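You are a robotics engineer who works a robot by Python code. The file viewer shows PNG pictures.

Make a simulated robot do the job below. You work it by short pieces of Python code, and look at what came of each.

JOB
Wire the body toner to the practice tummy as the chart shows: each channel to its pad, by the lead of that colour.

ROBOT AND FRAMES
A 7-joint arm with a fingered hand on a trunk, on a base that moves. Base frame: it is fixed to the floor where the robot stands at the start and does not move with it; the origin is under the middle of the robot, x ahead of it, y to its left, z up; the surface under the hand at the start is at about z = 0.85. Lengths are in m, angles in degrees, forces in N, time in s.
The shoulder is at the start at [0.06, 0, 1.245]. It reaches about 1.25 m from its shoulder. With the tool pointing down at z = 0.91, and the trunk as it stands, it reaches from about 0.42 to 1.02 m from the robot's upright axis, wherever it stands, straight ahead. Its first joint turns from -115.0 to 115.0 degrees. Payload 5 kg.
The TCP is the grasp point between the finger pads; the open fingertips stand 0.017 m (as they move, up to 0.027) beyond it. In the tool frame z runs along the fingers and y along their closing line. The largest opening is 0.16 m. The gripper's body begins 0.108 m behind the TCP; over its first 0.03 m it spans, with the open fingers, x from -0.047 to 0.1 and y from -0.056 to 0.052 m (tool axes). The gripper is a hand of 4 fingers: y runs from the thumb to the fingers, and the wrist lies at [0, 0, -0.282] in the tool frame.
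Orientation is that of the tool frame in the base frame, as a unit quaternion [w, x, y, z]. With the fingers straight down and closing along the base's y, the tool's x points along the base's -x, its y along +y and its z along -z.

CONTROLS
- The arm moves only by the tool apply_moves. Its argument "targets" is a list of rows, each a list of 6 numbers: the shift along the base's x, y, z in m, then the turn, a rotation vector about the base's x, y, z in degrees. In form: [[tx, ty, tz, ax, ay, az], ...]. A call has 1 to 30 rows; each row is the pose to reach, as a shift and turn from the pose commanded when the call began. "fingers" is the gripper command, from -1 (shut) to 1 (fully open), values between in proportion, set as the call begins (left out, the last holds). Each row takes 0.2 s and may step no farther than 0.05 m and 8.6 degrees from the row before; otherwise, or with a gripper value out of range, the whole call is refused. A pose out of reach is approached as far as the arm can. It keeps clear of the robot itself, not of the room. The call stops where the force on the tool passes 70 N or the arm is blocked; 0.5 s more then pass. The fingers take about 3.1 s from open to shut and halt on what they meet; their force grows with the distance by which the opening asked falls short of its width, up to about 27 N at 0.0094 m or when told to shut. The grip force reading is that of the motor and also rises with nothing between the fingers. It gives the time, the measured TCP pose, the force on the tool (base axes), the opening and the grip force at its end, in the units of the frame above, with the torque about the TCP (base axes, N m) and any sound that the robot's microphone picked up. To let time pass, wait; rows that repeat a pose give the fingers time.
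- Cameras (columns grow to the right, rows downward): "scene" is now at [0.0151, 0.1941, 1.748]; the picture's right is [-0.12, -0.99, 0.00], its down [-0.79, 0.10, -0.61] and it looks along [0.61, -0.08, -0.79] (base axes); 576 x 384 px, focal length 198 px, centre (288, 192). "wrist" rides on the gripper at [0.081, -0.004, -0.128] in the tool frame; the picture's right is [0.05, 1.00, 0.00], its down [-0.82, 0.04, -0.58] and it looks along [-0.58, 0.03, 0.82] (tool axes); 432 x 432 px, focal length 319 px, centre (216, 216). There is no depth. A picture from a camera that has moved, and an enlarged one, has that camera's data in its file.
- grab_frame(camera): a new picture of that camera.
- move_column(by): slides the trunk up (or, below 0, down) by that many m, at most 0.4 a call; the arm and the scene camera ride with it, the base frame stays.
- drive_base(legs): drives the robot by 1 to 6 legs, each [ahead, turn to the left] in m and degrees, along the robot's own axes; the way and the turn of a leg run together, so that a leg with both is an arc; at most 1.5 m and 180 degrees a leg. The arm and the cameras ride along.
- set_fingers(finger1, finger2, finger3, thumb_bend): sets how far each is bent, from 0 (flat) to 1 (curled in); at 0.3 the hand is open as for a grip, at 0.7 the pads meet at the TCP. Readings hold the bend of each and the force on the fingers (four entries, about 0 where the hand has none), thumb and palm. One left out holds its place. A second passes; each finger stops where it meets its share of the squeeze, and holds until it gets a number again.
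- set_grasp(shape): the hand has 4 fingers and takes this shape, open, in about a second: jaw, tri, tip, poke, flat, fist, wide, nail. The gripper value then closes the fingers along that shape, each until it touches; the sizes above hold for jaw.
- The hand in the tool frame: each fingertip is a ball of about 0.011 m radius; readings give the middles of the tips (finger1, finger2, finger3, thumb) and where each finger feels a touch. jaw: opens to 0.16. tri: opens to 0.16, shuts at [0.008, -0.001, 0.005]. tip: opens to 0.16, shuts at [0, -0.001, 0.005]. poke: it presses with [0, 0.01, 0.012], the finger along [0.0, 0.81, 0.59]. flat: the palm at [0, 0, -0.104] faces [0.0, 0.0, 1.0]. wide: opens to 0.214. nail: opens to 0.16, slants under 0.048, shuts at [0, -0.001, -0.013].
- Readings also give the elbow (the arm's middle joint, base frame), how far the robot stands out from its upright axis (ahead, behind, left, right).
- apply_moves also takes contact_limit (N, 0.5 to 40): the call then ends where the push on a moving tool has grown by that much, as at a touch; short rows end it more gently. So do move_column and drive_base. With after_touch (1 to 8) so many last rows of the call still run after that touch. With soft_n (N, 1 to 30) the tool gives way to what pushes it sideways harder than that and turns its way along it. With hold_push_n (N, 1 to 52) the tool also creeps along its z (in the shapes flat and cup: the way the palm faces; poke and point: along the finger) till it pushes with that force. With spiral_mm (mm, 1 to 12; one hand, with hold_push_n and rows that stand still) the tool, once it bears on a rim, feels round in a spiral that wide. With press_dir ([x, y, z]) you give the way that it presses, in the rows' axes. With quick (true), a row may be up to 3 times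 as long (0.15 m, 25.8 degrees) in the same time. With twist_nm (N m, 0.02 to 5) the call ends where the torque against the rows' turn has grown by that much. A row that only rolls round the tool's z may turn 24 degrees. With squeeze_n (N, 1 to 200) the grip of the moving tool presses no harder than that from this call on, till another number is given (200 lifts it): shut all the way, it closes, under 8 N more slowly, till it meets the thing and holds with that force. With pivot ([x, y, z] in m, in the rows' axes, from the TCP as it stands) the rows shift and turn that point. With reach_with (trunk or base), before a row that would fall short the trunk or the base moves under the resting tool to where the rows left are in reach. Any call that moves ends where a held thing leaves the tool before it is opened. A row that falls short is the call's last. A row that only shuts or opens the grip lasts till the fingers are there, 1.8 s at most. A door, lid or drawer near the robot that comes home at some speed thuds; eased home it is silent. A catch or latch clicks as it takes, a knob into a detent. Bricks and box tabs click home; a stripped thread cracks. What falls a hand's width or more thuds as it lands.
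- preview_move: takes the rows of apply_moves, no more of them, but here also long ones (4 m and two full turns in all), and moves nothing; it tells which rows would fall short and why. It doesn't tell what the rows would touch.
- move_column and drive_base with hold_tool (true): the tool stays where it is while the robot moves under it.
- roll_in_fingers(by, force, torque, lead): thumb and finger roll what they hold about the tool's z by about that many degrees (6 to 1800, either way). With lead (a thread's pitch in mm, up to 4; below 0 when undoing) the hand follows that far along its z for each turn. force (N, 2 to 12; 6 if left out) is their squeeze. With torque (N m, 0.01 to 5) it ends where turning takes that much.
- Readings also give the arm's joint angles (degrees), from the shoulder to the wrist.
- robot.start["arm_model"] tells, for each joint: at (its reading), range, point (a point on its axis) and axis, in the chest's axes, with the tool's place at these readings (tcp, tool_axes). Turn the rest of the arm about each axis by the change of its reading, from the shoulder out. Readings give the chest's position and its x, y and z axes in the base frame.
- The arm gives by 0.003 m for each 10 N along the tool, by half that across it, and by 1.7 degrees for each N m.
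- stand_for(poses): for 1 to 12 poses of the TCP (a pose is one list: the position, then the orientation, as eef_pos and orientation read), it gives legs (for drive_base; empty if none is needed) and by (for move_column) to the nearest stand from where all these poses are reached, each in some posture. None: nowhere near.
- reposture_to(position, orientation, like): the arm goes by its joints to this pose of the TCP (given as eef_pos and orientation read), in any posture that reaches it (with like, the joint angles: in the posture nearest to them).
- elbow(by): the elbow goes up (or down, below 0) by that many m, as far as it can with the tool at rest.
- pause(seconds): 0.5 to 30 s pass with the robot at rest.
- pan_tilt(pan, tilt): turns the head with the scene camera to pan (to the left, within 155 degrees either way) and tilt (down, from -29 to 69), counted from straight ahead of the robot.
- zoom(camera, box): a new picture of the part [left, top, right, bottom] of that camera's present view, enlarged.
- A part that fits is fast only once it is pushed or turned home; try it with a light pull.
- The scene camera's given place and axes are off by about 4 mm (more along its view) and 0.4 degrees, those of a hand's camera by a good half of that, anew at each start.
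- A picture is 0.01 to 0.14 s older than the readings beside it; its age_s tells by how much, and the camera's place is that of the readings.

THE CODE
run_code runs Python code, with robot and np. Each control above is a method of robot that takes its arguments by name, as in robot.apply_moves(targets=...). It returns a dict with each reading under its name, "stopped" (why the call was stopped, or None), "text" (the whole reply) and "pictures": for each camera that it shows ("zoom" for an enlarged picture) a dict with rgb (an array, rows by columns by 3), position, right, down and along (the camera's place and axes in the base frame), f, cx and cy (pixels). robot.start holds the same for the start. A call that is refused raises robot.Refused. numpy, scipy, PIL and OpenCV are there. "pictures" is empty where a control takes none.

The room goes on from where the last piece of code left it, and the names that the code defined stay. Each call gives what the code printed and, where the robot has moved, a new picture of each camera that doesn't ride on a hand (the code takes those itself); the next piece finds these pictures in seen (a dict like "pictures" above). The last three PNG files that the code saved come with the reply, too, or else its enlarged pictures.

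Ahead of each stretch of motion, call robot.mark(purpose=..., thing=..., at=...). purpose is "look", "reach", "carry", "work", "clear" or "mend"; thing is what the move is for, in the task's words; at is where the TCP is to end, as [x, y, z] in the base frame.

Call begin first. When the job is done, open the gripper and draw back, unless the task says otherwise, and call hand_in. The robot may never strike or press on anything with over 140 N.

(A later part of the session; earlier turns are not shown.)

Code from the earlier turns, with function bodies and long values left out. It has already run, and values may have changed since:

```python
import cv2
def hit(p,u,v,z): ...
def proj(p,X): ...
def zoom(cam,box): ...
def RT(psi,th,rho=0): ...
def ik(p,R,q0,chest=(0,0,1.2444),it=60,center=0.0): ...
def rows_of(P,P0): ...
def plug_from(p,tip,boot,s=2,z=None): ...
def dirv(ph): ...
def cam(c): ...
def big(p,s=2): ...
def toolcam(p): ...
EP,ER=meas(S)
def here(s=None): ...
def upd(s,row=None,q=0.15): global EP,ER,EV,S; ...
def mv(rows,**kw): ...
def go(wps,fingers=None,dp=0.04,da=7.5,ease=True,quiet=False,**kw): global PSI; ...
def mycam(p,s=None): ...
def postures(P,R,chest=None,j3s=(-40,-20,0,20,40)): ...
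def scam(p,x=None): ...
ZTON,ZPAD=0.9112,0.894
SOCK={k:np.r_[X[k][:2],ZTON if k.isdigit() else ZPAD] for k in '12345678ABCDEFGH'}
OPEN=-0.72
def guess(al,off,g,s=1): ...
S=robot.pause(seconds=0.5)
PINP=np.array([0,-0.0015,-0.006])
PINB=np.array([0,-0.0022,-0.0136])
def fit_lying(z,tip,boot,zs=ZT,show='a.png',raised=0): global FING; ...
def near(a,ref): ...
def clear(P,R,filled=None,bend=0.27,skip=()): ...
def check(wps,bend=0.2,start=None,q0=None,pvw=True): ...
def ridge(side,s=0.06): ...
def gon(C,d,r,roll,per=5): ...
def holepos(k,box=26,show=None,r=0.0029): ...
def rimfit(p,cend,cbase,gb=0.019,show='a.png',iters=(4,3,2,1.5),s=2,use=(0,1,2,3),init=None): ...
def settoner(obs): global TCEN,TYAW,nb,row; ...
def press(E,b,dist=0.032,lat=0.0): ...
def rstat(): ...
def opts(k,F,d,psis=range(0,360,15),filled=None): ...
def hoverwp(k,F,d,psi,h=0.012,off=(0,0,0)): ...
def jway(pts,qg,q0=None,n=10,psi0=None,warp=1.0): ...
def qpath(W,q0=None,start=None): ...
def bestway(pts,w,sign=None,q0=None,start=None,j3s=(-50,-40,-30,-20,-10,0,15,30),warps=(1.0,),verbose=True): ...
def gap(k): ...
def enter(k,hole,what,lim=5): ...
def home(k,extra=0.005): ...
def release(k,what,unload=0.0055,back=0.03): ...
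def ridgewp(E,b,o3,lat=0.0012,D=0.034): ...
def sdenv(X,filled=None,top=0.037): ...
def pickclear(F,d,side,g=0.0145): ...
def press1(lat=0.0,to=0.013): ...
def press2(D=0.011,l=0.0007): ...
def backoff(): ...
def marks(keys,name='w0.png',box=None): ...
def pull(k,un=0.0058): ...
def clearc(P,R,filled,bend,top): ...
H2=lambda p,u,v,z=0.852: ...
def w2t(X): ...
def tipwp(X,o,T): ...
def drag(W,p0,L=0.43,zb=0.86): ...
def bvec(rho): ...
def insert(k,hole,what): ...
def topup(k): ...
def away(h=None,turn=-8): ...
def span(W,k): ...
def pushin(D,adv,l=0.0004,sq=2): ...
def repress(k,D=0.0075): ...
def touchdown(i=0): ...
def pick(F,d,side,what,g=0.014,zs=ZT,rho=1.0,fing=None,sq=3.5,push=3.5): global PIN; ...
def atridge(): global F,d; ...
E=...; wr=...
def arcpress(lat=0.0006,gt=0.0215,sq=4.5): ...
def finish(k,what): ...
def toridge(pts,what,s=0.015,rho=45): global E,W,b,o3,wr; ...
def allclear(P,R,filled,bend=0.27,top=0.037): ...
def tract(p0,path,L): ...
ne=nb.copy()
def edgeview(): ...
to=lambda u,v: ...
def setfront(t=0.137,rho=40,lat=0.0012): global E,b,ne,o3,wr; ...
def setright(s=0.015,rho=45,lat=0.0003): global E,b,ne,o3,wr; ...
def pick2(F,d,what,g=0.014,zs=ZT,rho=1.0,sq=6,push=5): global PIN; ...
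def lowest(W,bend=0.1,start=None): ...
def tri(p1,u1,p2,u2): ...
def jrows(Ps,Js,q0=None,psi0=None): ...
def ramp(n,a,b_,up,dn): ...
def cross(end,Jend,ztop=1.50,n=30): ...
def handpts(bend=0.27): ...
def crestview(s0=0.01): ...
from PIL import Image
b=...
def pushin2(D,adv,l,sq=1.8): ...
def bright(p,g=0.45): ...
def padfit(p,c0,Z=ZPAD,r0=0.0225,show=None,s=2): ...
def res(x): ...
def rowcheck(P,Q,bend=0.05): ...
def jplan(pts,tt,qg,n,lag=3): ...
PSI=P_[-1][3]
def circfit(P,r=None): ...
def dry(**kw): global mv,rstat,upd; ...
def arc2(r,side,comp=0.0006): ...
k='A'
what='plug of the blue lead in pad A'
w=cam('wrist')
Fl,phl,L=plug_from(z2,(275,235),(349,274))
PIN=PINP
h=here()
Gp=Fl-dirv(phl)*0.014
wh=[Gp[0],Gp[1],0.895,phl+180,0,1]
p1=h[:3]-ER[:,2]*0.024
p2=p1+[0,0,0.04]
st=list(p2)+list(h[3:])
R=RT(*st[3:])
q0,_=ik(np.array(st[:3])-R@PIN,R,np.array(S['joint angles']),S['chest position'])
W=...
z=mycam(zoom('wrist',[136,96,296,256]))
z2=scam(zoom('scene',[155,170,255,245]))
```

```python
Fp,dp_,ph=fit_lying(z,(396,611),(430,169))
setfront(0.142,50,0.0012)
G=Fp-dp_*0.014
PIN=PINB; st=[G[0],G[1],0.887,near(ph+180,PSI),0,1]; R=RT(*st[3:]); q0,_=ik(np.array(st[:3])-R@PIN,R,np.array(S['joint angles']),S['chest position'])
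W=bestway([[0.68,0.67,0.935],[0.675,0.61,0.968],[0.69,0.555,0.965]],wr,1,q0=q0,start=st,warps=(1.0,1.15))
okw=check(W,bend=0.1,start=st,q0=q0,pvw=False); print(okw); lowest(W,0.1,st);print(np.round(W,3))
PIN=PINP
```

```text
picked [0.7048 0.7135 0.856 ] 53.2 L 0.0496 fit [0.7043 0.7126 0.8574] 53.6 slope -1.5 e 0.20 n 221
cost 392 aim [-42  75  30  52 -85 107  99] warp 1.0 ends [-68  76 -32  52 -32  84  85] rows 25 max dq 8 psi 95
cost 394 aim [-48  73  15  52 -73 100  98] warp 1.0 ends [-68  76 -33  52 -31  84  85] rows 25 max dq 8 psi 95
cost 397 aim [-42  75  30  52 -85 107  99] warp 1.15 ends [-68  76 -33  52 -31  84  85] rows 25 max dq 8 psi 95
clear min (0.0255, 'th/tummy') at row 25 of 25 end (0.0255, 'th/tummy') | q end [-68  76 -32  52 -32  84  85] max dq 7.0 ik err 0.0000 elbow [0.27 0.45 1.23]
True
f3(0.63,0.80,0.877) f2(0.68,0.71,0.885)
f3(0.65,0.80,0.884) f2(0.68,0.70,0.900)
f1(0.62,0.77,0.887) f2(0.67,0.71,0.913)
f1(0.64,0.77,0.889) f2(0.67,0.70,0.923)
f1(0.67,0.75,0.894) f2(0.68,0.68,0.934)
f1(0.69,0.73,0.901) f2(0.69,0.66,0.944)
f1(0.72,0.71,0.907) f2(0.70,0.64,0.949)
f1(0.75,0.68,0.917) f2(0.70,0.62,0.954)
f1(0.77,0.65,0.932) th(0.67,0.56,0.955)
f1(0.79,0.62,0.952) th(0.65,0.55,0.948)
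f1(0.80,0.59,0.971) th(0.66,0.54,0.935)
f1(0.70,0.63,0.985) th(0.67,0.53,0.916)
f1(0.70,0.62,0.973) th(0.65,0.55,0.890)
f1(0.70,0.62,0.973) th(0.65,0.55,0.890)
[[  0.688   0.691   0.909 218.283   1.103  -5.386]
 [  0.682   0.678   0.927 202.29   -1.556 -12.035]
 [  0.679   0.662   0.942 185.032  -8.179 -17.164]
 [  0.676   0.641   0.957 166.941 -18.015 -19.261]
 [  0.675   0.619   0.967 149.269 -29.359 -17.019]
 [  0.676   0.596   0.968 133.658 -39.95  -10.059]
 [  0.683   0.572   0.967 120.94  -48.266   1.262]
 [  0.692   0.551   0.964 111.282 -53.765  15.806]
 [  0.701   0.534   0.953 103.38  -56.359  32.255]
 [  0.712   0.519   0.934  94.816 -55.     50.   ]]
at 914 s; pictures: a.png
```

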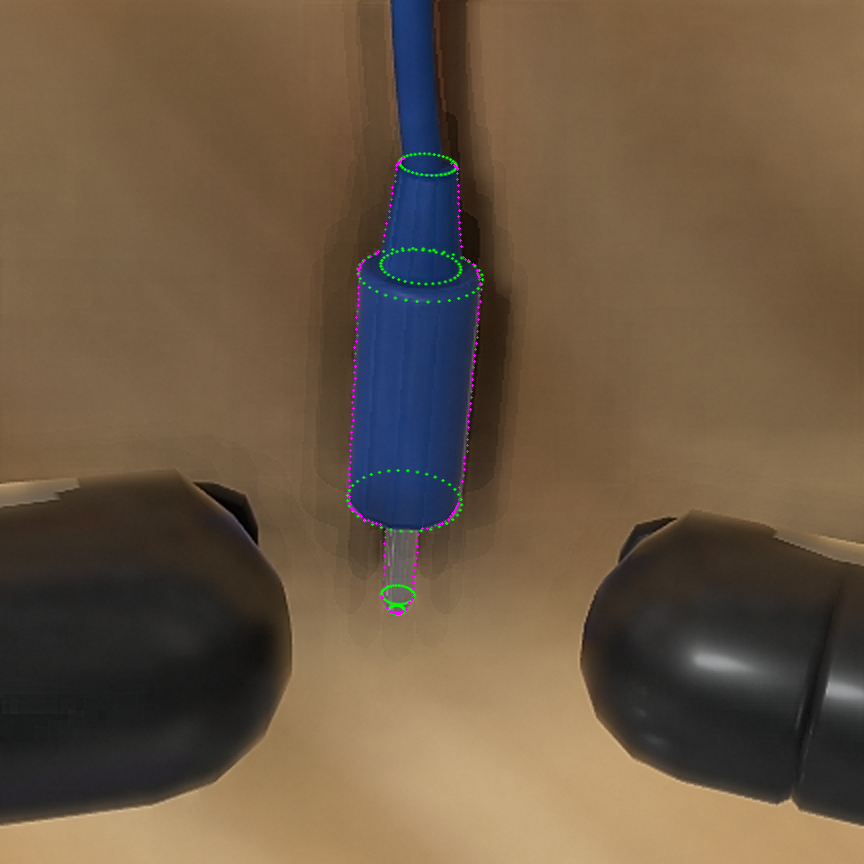

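```python
ok=pick2(Fp,dp_,'other plug of the blue lead'); print(ok)
if ok:
    robot.mark(purpose='carry',thing='other plug of the blue lead (to seat it in the pinch on the toner edge)',at=[float(v) for v in wr[:3]])
    go(W,dp=0.03)
    print(S['opening'],S['finger forces'],S.get('touch'))
    F,d=guess(3,0.007,0.014,-1); atridge()
    z2=scam(zoom('scene',[160,150,260,240])); Image.fromarray(big(z2,2)).save('c.png')
else:
    z=zoom('wrist',[136,96,296,256]); Image.fromarray(big(z,2)).save('a.png')
```

```text
down [0.6966 0.7006 0.8555] [0.0, 0.0, 0.0, 0.0, 0.0, 0.0] None True
shut 0.0051 [3.3, 4.4, 2.8, 0.1, 4.6, 0.0] [[0.0302, 0.1126, 0.0039], [-0.0004, 0.0036, -0.0093], [-0.0296, 0.1113, 0.0035], [-0.0004, -0.0071, -0.0099]]
0.0051 [0.0, 4.4, 0.0, 0.1, 4.5, 0.0] [None, [0.0, 0.0047, -0.0087], None, [-0.0001, -0.0072, -0.0094]]
True
t=925.6 pinch [0.7121 0.5204 0.9343] ang [ 94.5 -54.8  49.9] F [-0.6, 0.1, -1.0] open 0.003 grip 5.7 q [-68  76 -33  52 -30  84  85] stopped: None
   > touch: [-, [-0.0005, 0.0031, -0.0066], -, [0.0004, -0.0071, -0.0044]]
0.003 [0.0, 4.8, 0.0, 0.0, 5.2, 0.1] [None, [-0.0005, 0.0031, -0.0066], None, [0.0004, -0.0071, -0.0044]]
face [-0.0167 -0.0021 -0.0022] alpha -0.2 skew 0.9 tip [-0.0307 -0.0019 -0.0022] err 0.27 n 144 axis z at x=0: -0.0021
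   ball line: 16.7 mm behind the face, off axis 11.5 mm
lateral 0.0018
boot end b 0.0113 y 0.0013 s -0.0027
rim b 0.0195 y 0.0014 s 0.0030
at 926 s; pictures: scene, a.png, w0.png, c.png
```

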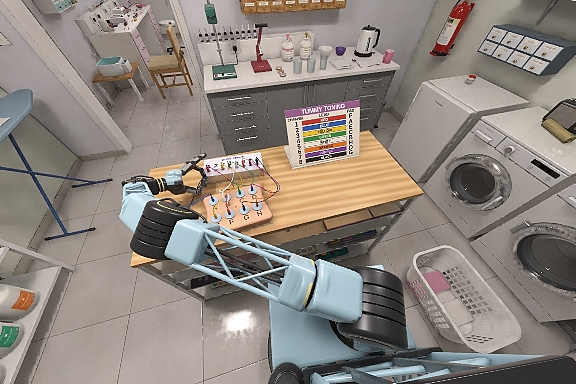

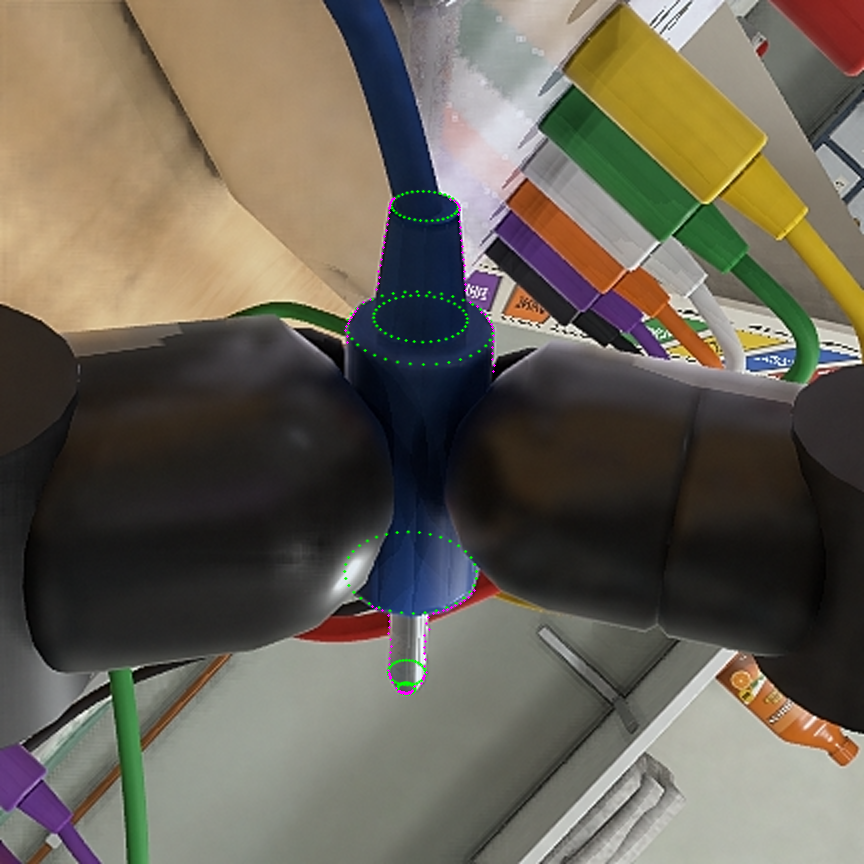

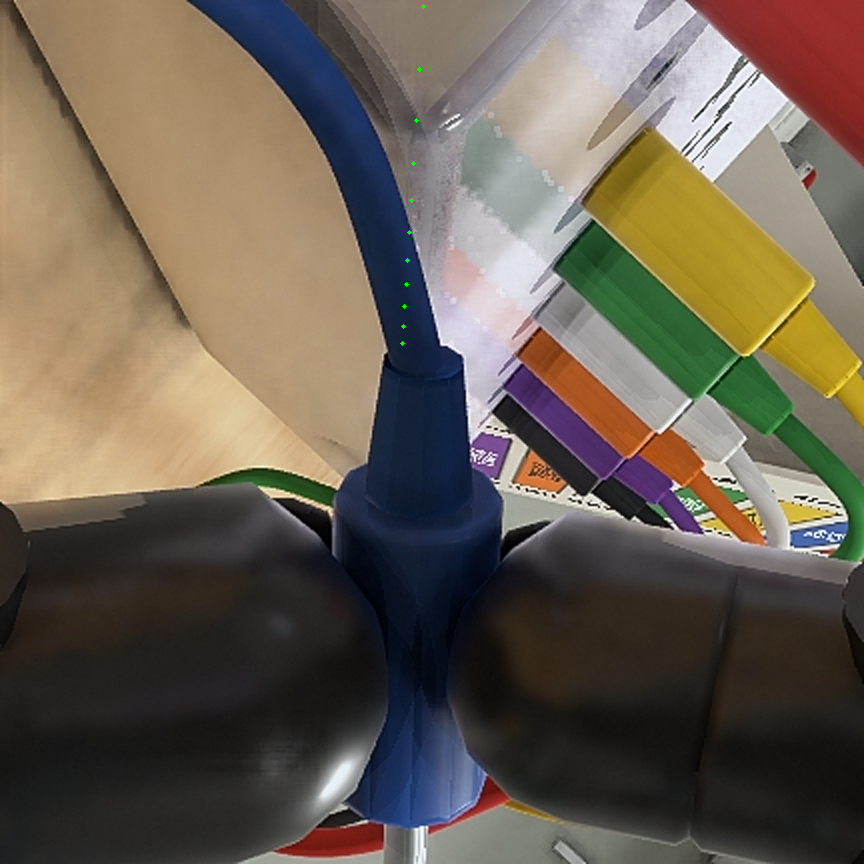

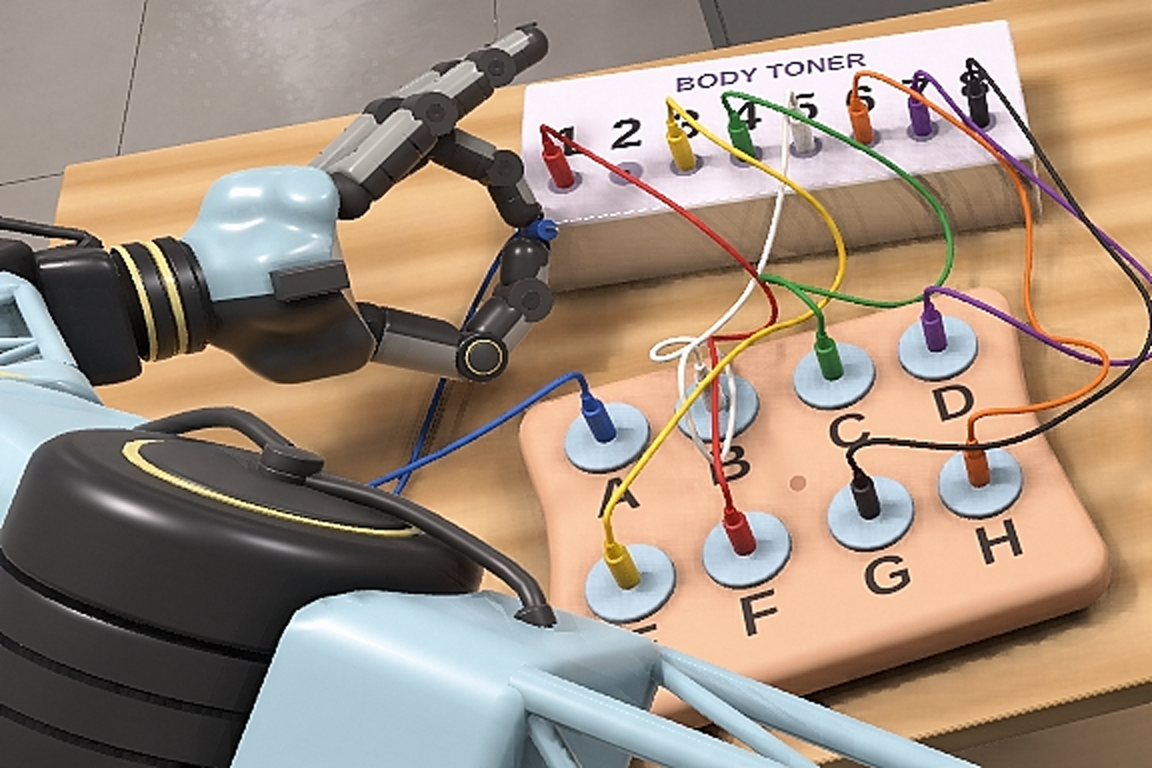

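```python
r2=dry(lat=0.001,pre=0.0005)
robot.mark(purpose='work',thing='other plug of the blue lead (seat it in the pinch on the toner edge)',at=[float(v) for v in E+b*0.007])
arc2(r2,-0.0003,comp=0.0)
zz=crestview(0.0)
```

```text
angle 55 g without slip 23.3 descend 9.8..19.7 advance 15.6 side -0.4
{'fingers': -1, 'squeeze_n': 4.5}
[[ -4.4  -7.8  -9.8 -10.8 -12.2 -13.9 -16.  -17.9 -19.7 -21.7 -21.7]
 [ -0.4  -0.4  -0.4  -0.4  -0.4  -0.4  -0.3  -0.3  -0.3  -0.3  -0.3]
 [  0.5   0.5   0.5   3.5   6.3   8.9  11.2  13.6  16.1  16.1  16.1]]
force b 6.1 y -1.3 lateral 0.0011 from E 0.0142 [None, [0.0012, 0.0027, -0.0062], None, [0.0016, -0.0077, -0.0082]] 0.0036 [0.0, 4.9, 0.0, 0.0, 7.4, 0.1]
at 928 s; pictures: scene, b.png
```

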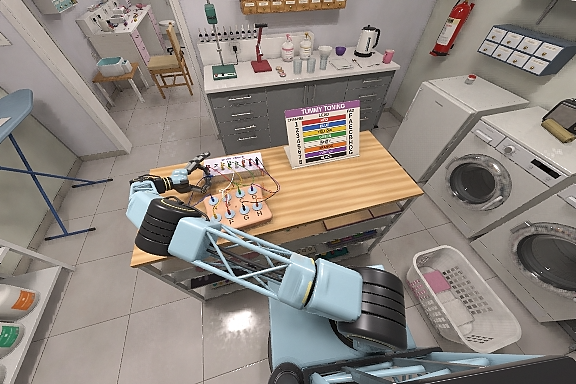

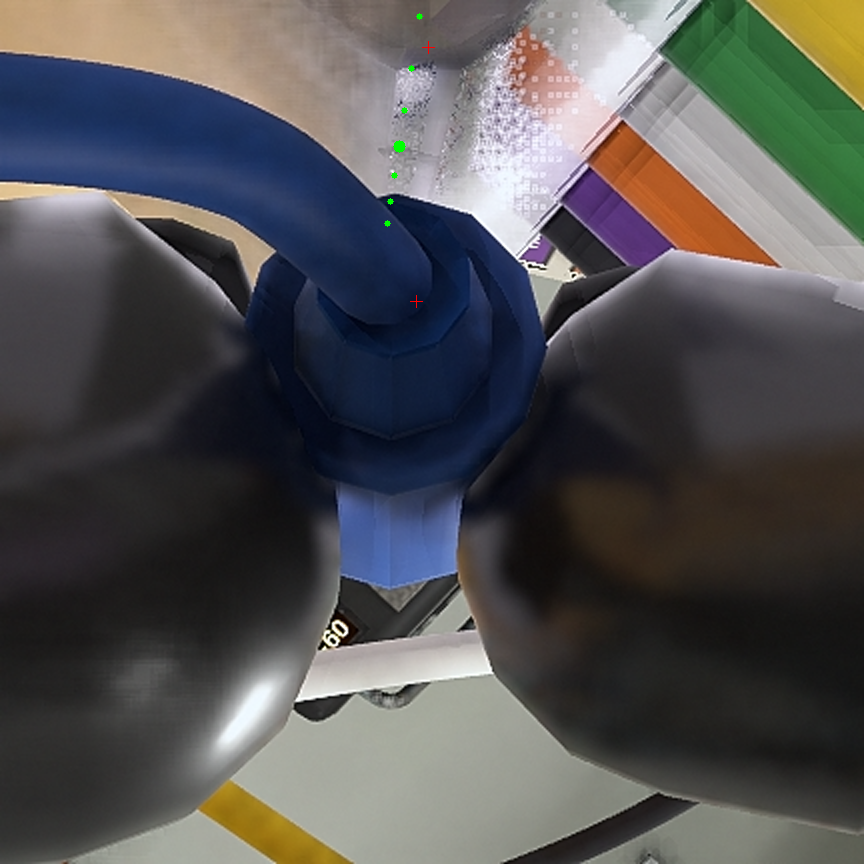

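```python
y=ER[:,1].copy()
mv([list(-b*0.0052*u+ne*0.0018*u) for u in (0,0.12,0.3,0.48,0.65,0.8,0.92,1,1,1,1)],fingers=-1,squeeze_n=1.8);upd(S);rstat()
zz=crestview(0.0)
```

```text
force b 11.8 y -3.3 lateral -0.0006 from E 0.0105 [None, [0.0015, 0.003, -0.0102], None, [0.0021, -0.0082, -0.0121]] 0.0052 [0.0, 4.8, 0.1, 0.1, 9.3, 0.0]
at 931 s; pictures: scene, b.png
```

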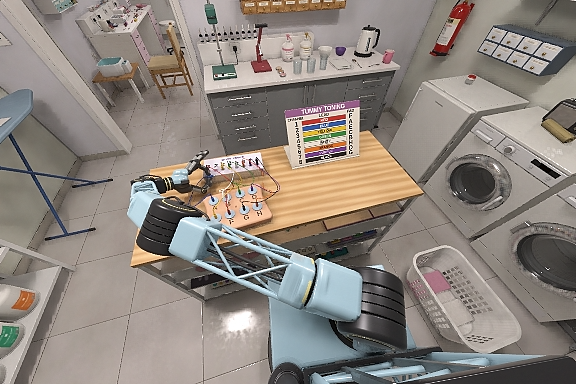

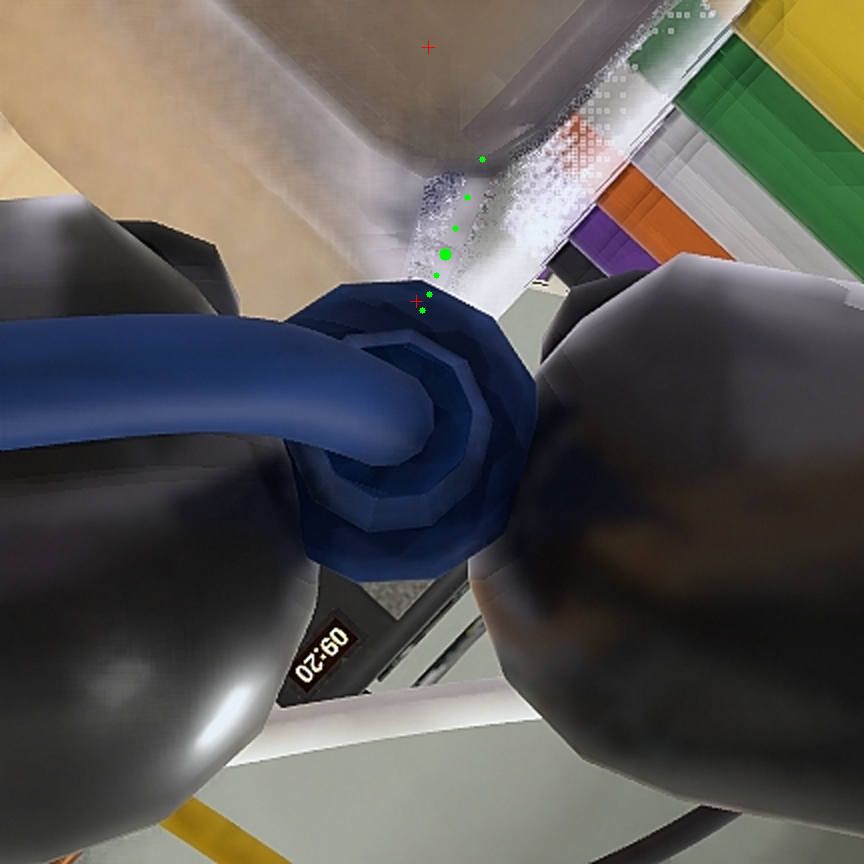

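```python
y=ER[:,1].copy()
mv([list(-b*0.0028*u+ne*0.0004*u+y*0.0007*v) for u,v in ((0.05,0.4),(0.2,0.8),(0.4,1),(0.6,1),(0.8,1),(1,1),(1,1),(1,1),(1,1),(1,1))],fingers=-1,squeeze_n=1.8);upd(S);rstat()
zz=crestview(0.0)
```

```text
force b 9.0 y -4.1 lateral 0.0010 from E 0.0062 [None, [0.0011, 0.003, -0.0111], None, [0.0024, -0.0084, -0.0131]] 0.0059 [0.0, 4.4, 0.1, 0.0, 9.0, 0.0]
at 933 s; pictures: scene, b.png
```

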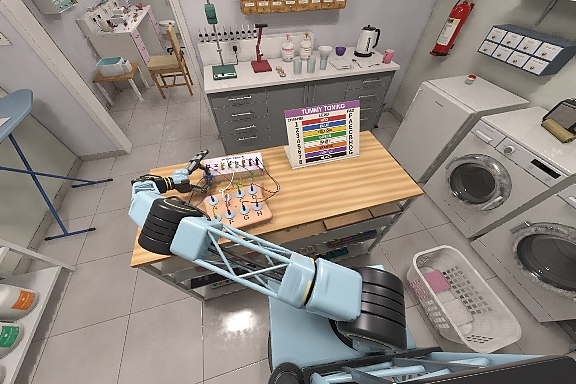

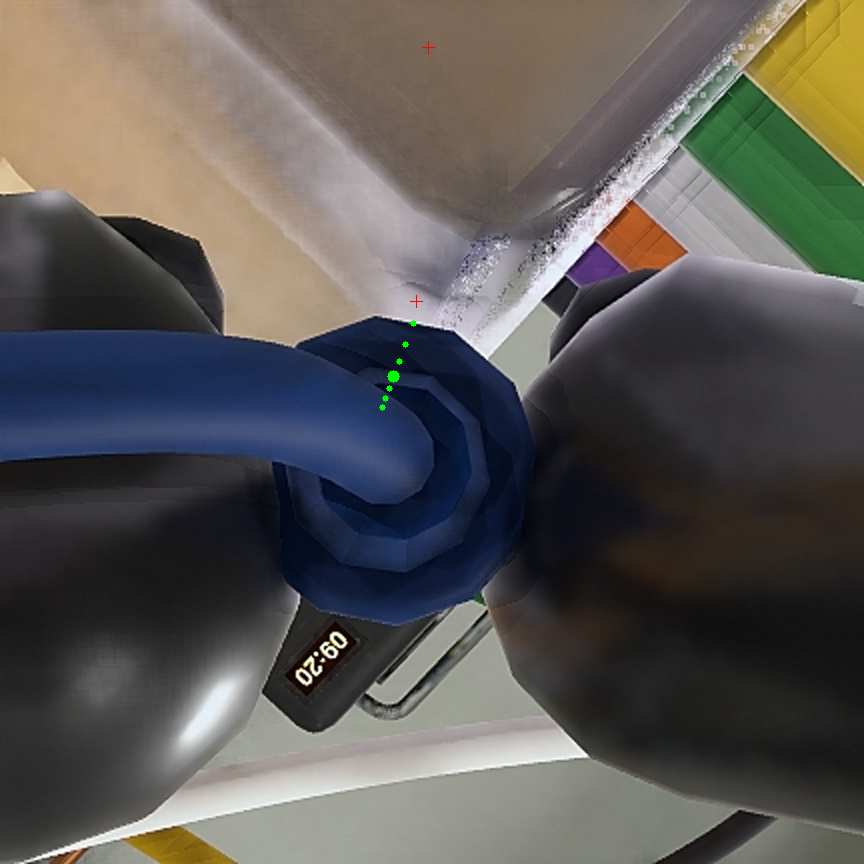

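```python
y=ER[:,1].copy()
mv([list(b*u+y*v) for u,v in ((0.001,-0.001),(0.0025,-0.0018),(0.0042,-0.0018),(0.0058,-0.0012),(0.0068,-0.0005),(0.0068,-0.0005),(0.0068,-0.0005))],fingers=-1,squeeze_n=1.8);upd(S);rstat()
zz=crestview(0.0)
```

```text
force b -0.2 y -0.1 lateral 0.0016 from E 0.0105 [None, [0.001, 0.0041, -0.01], None, [0.0009, -0.0082, -0.0105]] 0.0042 [0.0, 3.8, 0.1, 0.1, 3.9, 0.1]
at 935 s; pictures: scene, b.png
```

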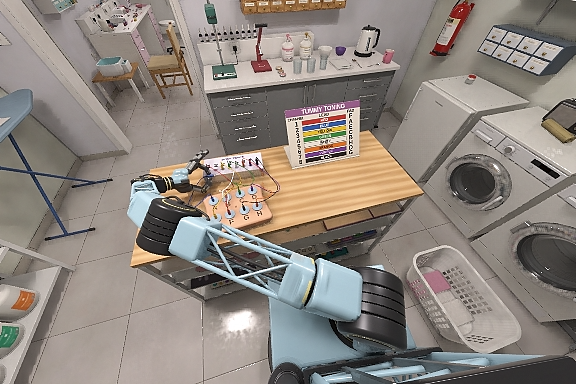

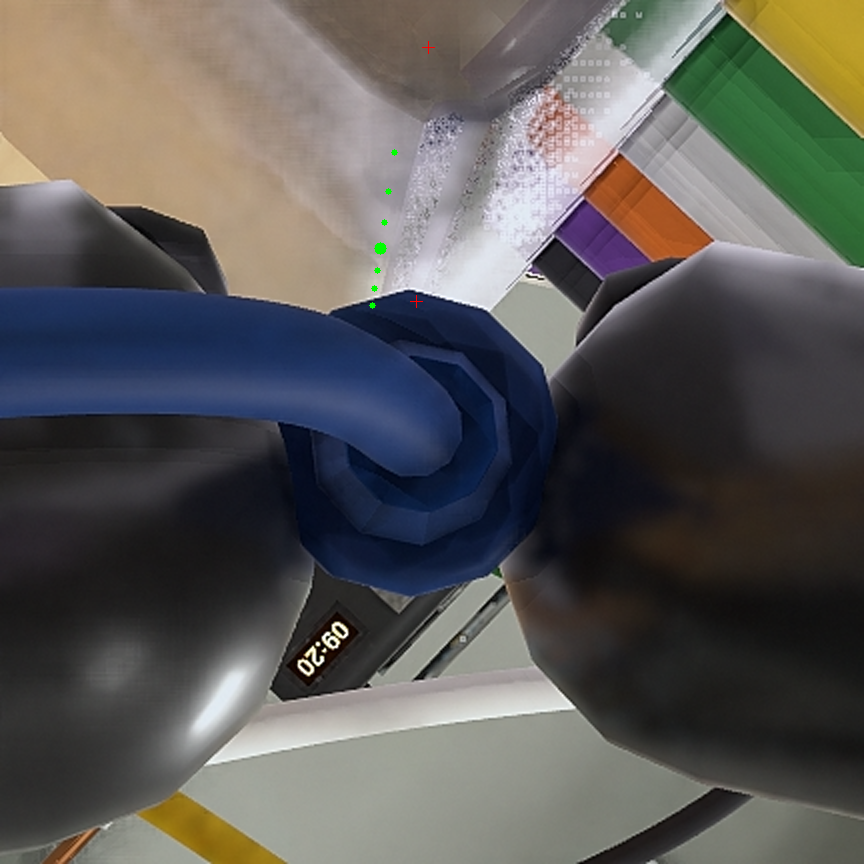

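```python
y=ER[:,1].copy()
mv([list(-b*0.009*u+y*0.0001+ne*0.0005*u) for u in (0.15,0.3,0.45,0.6,0.72,0.83,0.92,1,1,1,1)],fingers=-1,squeeze_n=1.6);upd(S);rstat()
zz=crestview(0.0)
```

```text
force b 8.5 y -2.9 lateral -0.0004 from E 0.0049 [None, [0.0039, 0.005, -0.0047], None, [0.0002, -0.0075, -0.0135]] 0.0054 [0.1, 6.0, 0.0, 0.1, 7.9, 0.0]
at 937 s; pictures: scene, b.png
```

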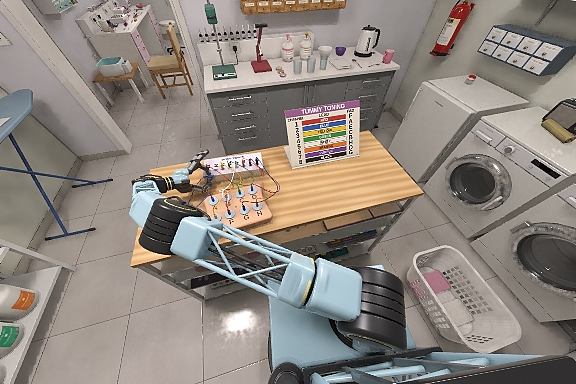

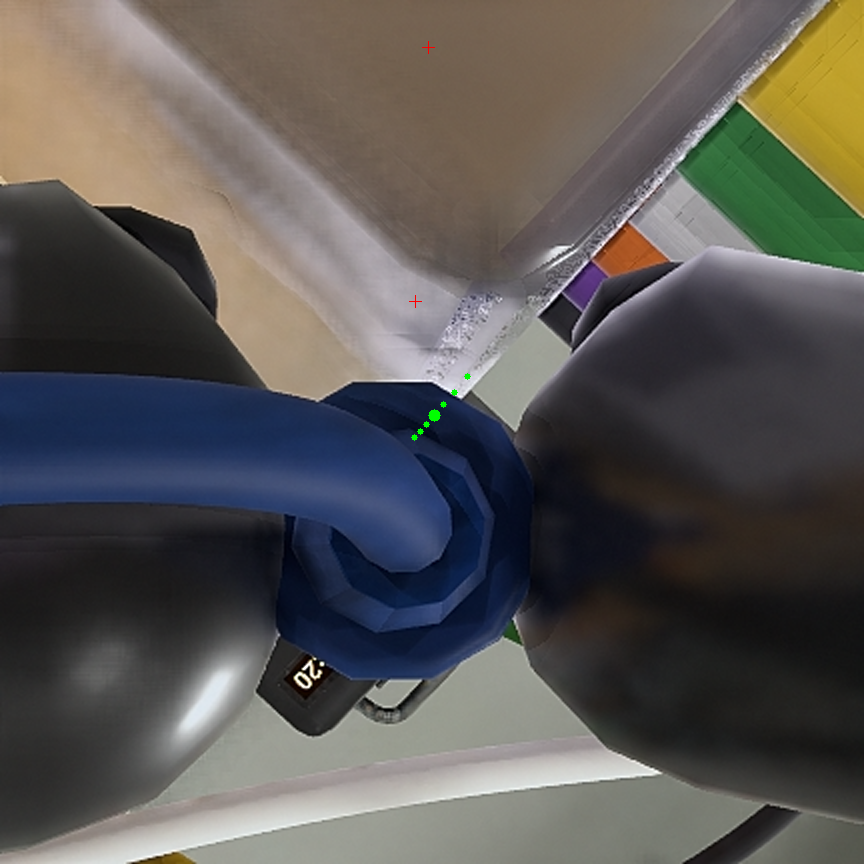

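```python
robot.mark(purpose='carry',thing='other plug of the blue lead',at=[float(v) for v in here()[:3]+b*0.024])
backoff()
zz=zoom('wrist',[176,166,256,246]);Image.fromarray(big(bright(zz,0.6))).save('a.png')
z2=scam(zoom('scene',[160,150,260,240])); Image.fromarray(big(z2,2)).save('c.png')
zS=scam(zoom('scene',[205,152,235,178])); im=big(zS,2)
for k in '123':
    u_=proj(zS,SOCK[k])*2;cv2.drawMarker(im,(int(u_[0]),int(u_[1])),(0,255,0),0,10)
Image.fromarray(im).save('b.png')
```

```text
force b 0.1 y 0.8 lateral 0.0007 from E 0.0261 [None, [-0.0001, 0.0034, -0.0124], None, [-0.0003, -0.0074, -0.0128]] 0.0043 [0.0, 19.0, 0.1, 0.0, 19.1, 0.1]
at 939 s; pictures: scene, a.png, c.png, b.png
```

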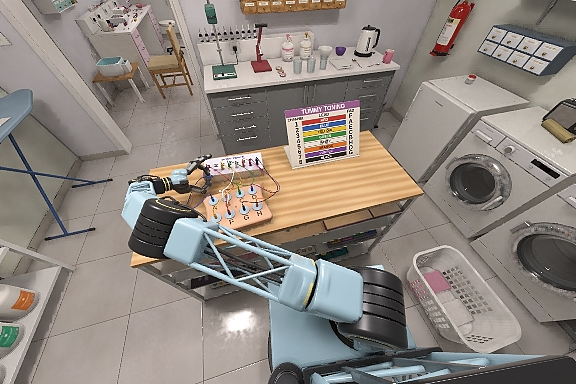

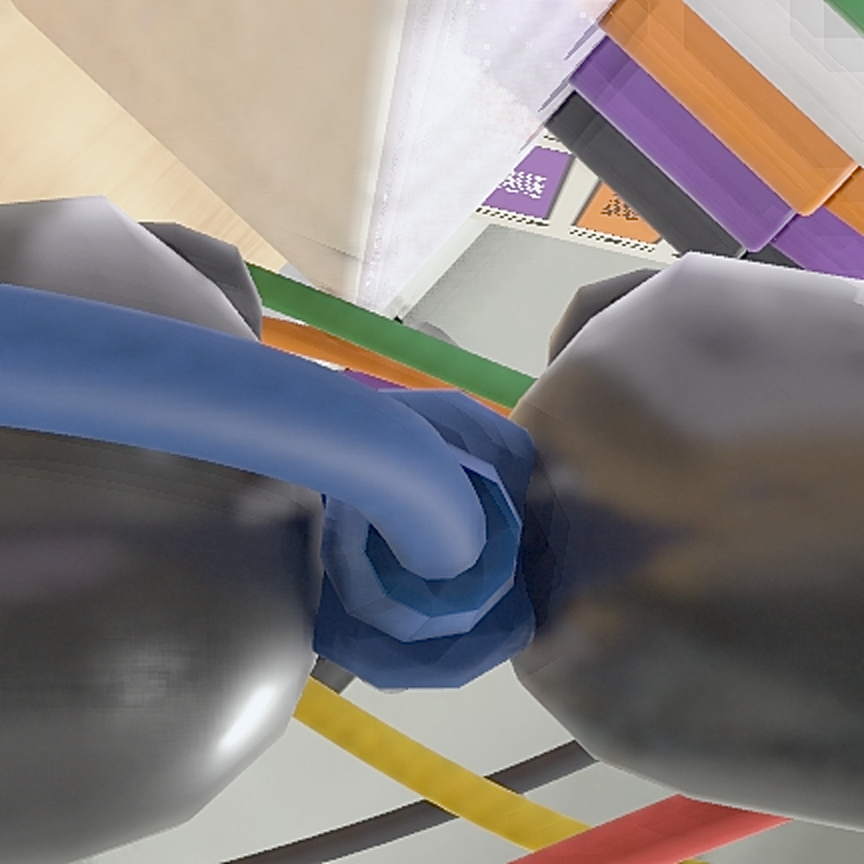

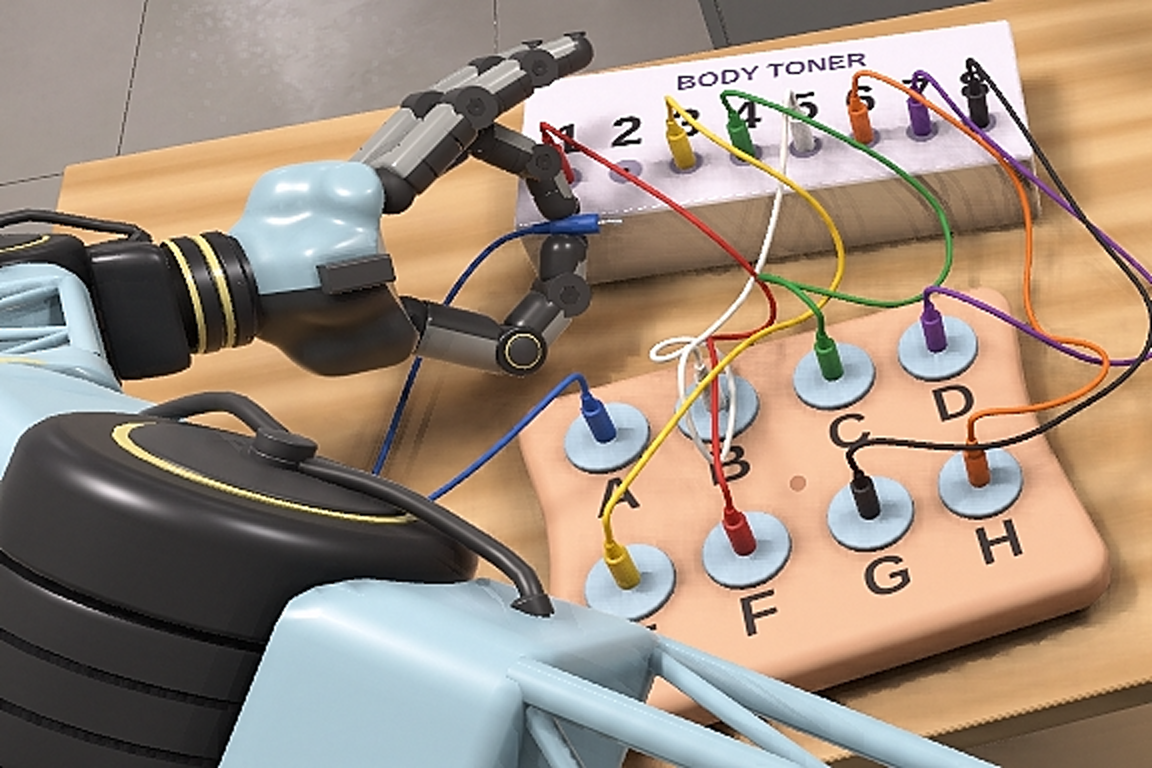

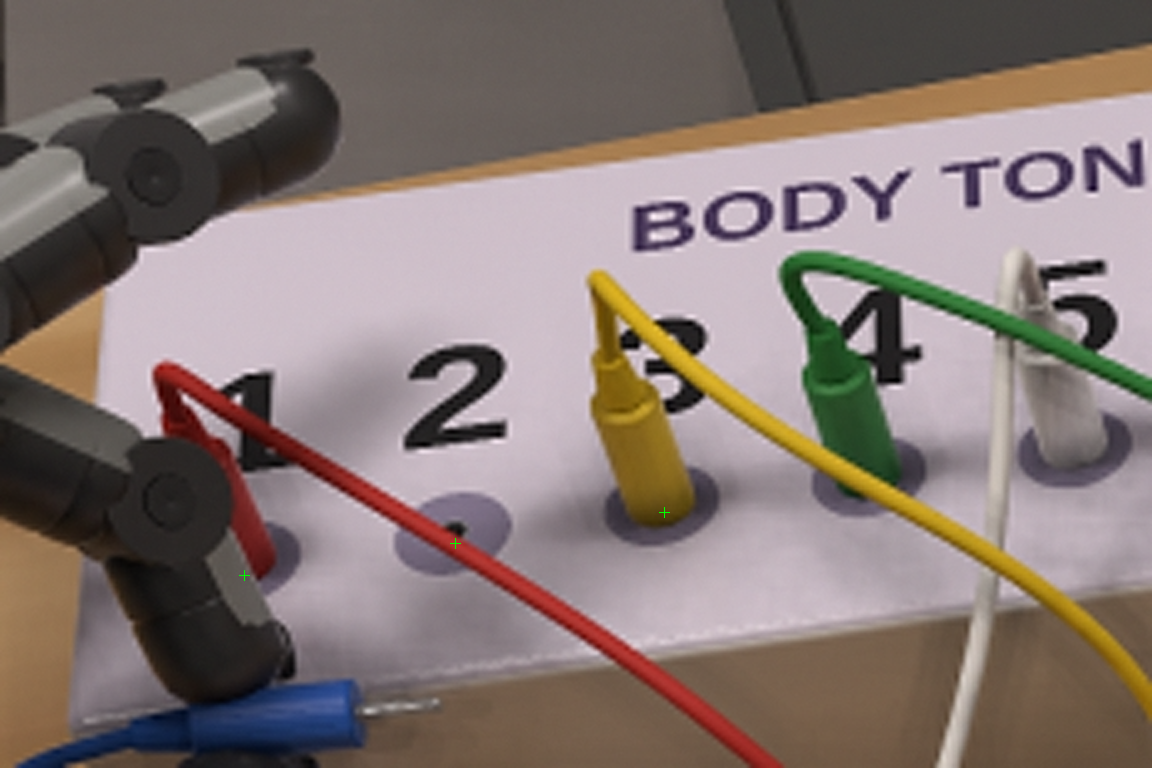

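```python
off=hit(zS,453/2,533/2,ZTON)-SOCK['2'];print(off)
for i in range(1,9): SOCK[str(i)]=SOCK[str(i)]+np.array([0.0027,0.0002,0])*(8-i)/6
F,d=rimfit(toolcam(bright(zz,0.7)),(440,539),(422,540),gb=0.022,iters=(2,1.5,1.5))
opts('2',F,d,psis=range(230,320,10))
w2=hoverwp('2',F,d,262,0.014);wH=list(np.array(w2)+[0.005,0,0.055,0,0,0]);print(np.round(w2,3))
W=bestway([[0.70,0.52,0.985],[0.695,0.535,1.045],[0.74,0.515,1.07],[0.778,0.48,1.055]],wH,1,warps=(1.0,0.85))
print(check(W,bend=0.1));lowest(W,0.1);print(np.round(W,3))
```

```text
[0.0028 0.0006 0.    ]
score 54 radii [0.0028 0.0039 0.006  0.006 ]
face [-0.0128 -0.0032  0.0055] alpha 54.6 skew -3.3 tip [-0.0209 -0.004   0.0168] err 0.00 n 0 axis z at x=0: -0.0125
   ball line: 23.1 mm behind the face, off axis 0.7 mm
   world dir [ 0.0426 -0.9982 -0.0425]
2 230:7(f2/plug1) 240:13(th/plug3) 250:16(th/plug3) 260:19(th/plug3) 270:20(th/toner) 280:20(th/toner) 290:18(th/plug1) 300:15(th/plug1) 310:11(th/plug1)
[  0.779   0.474   0.962 262.     35.418   3.308]
Traceback (most recent call last):
  File "code397", line 6, in <module>
    W=bestway([[0.70,0.52,0.985],[0.695,0.535,1.045],[0.74,0.515,1.07],[0.778,0.48,1.055]],wH,1,warps=(1.0,0.85))
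  File "code119", line 17, in bestway
    return out[0][1]
           ~~~^^^
IndexError: list index out of range
at 939 s; pictures: a.png
```

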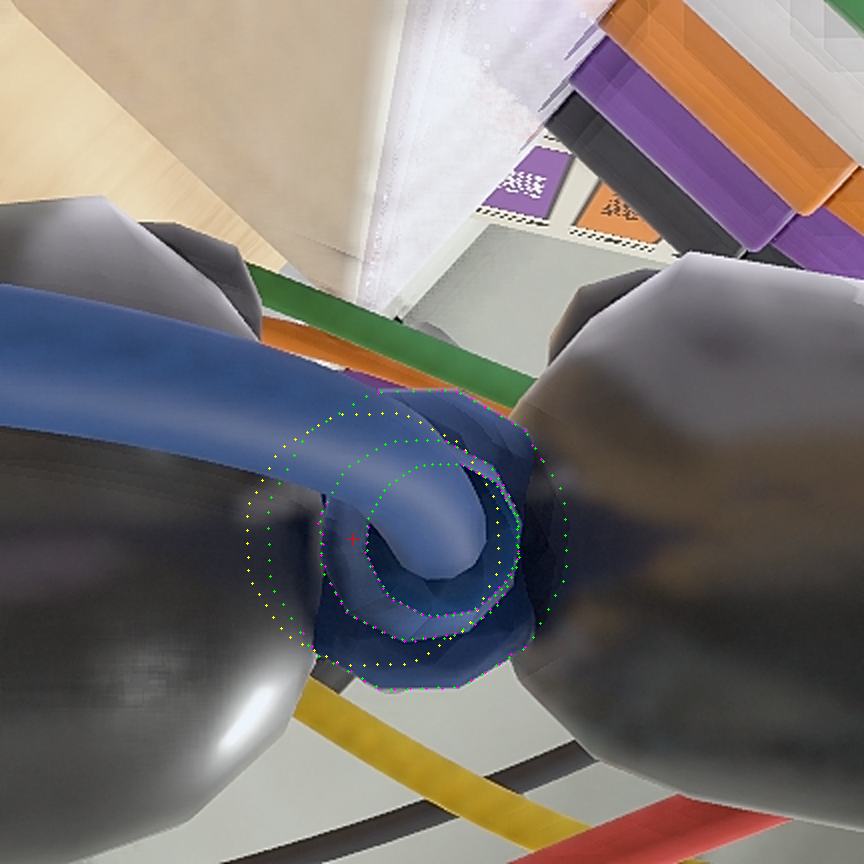

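```python
for ps in (280,285,290,295,300):
    w2=hoverwp('2',F,d,ps,0.014);R=RT(*w2[3:]);wp_=np.array(w2[:3])-R@PIN+R@np.array([0,0,-0.282]);print(ps,'wrist r %.3f'%np.linalg.norm(wp_-[0.06,0,1.143]),[np.round(q).astype(int).tolist() for q in postures(np.array(w2[:3])-R@PIN,R,j3s=(0,20)) if q[5]>0])
w2=hoverwp('2',F,d,292,0.014);wH=list(np.array(w2)+[0.005,0,0.05,0,0,0])
W=bestway([[0.70,0.52,0.985],[0.69,0.53,1.04],[0.73,0.50,1.065],[0.772,0.478,1.05]],wH,1,warps=(1.0,0.85))
print(check(W,bend=0.1));lowest(W,0.1);print(np.round(W,3))
Q,er=qpath(W);print(np.round(Q[::3]).astype(int))
```

```text
280 wrist r 0.943 [[-42, 71, 0, 34, -28, 97, -147], [-36, 72, 20, 34, -46, 100, -142]]
285 wrist r 0.932 [[-42, 69, 0, 40, -30, 92, -149], [-36, 70, 20, 40, -47, 96, -144]]
290 wrist r 0.920 [[-43, 66, 0, 45, -31, 87, -152], [-36, 67, 20, 45, -48, 92, -146]]
295 wrist r 0.908 [[-43, 64, 0, 50, -33, 83, -154], [-35, 65, 20, 50, -49, 88, -148]]
300 wrist r 0.895 [[-43, 62, 0, 54, -34, 79, -156], [-35, 63, 20, 54, -51, 85, -150]]
cost 428 aim [ -56   68  -40   44    3   86 -169] warp 0.85 ends [ -37   64   15   44  -44   93 -151] rows 32 max dq 8 psi 292
cost 428 aim [ -56   68  -40   44    3   86 -169] warp 1.0 ends [ -37   64   15   44  -44   93 -151] rows 32 max dq 8 psi 292
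cost 429 aim [ -53   66  -30   44   -6   86 -165] warp 0.85 ends [ -37   64   15   44  -44   93 -151] rows 32 max dq 8 psi 292
clear min (0.0203, 'f2/plug1') at row 1 of 32 end (0.059, 'f2/plug3') | q end [ -37   64   15   44  -44   93 -151] max dq 8.0 ik err 0.0000 elbow [0.43 0.29 1.33]
[  0.784   0.474   1.012 292.     35.418   3.308] 16 rows: every row is in reach
True
f1(0.71,0.60,0.969) th(0.65,0.53,0.896)
f1(0.82,0.55,0.966) cam(0.68,0.65,0.910)
f1(0.82,0.57,0.950) cam(0.66,0.65,0.918)
f1(0.80,0.58,0.936) cam(0.63,0.65,0.934)
f1(0.78,0.59,0.926) cam(0.61,0.64,0.955)
f1(0.76,0.60,0.922) f2(0.72,0.55,0.975)
f1(0.73,0.61,0.924) f2(0.71,0.56,0.987)
f1(0.70,0.61,0.932) f2(0.70,0.56,0.999)
f1(0.67,0.60,0.941) f2(0.69,0.56,1.008)
f1(0.65,0.58,0.958) f2(0.69,0.55,1.020)
f3(0.69,0.59,0.967) f2(0.70,0.53,1.028)
f3(0.68,0.57,0.973) f2(0.71,0.52,1.033)
f3(0.67,0.54,0.978) f2(0.72,0.50,1.034)
f3(0.67,0.51,0.983) f2(0.73,0.49,1.031)
f3(0.67,0.49,0.988) f2(0.74,0.47,1.026)
f3(0.67,0.46,0.989) f2(0.77,0.47,1.012)
f3(0.67,0.45,0.987) th(0.80,0.48,1.000)
[[  0.71    0.51    0.952 111.233 -61.622  19.544]
 [  0.702   0.518   0.976 122.803 -59.132  -4.077]
 [  0.696   0.524   1.003 137.331 -51.295 -23.662]
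 [  0.691   0.529   1.03  158.344 -36.791 -38.01 ]
 [  0.694   0.527   1.048 186.498 -15.346 -45.163]
 [  0.716   0.51    1.062 215.124   6.605 -43.315]
 [  0.739   0.495   1.064 239.312  22.496 -35.138]
 [  0.764   0.482   1.056 258.63   31.532 -23.711]
 [  0.778   0.476   1.041 275.608  35.457 -10.576]
 [  0.784   0.474   1.012 292.     35.418   3.308]]
[[ -68   75  -34   55  -31   81   85]
 [ -66   72  -29   54  -33   84   64]
 [ -64   69  -24   55  -35   84   43]
 [ -62   66  -19   55  -36   86   21]
 [ -60   63  -14   55  -37   87   -1]
 [ -57   60   -9   55  -38   89  -23]
 [ -54   58   -4   55  -39   90  -45]
 [ -49   57    1   53  -39   91  -68]
 [ -45   58    5   51  -40   91  -92]
 [ -41   60    9   48  -42   92 -115]
 [ -38   62   13   46  -43   92 -137]]
at 939 s; pictures: scene
```

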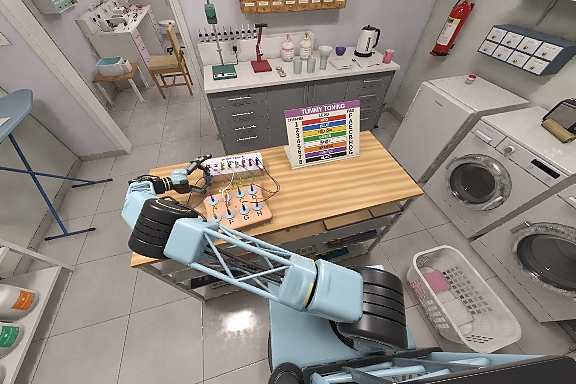

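```python
robot.mark(purpose='carry',thing='plug of the blue lead to channel 2',at=[float(v) for v in w2[:3]])
go(W,dp=0.03)
print(S['opening'],S['finger forces'])
zz=zoom('wrist',[176,166,256,246])
F,d=rimfit(toolcam(bright(zz,0.7)),None,None,gb=0.0225,iters=(4,3,2,1.5),init=(F,d))
pw=marks(['1','2','3','4'])
z2=scam(zoom('scene',[170,135,270,235])); Image.fromarray(big(z2,2)).save('c.png')
```

```text
t=946.3 pinch [0.7846 0.4735 1.0121] ang [291.7  35.2   3.3] F [0.0, 0.3, -0.3] open 0.0043 grip 19.8 q [ -37   64   15   44  -44   92 -151] stopped: None
   > touch: [-, [0.0004, 0.0038, -0.0123], -, [-0.0008, -0.0066, -0.0127]]
0.0043 [0.0, 19.1, 0.0, 0.0, 19.0, 0.0]
score 55 radii [0.0028 0.004  0.006  0.006 ]
face [-0.0127 -0.0032  0.0053] alpha 54.6 skew -3.5 tip [-0.0208 -0.004   0.0167] err 0.00 n 0 axis z at x=0: -0.0125
   ball line: 22.9 mm behind the face, off axis 0.7 mm
   world dir [ 0.0014  0.0044 -1.    ]
at 946 s; pictures: scene, a.png, w0.png, c.png
```

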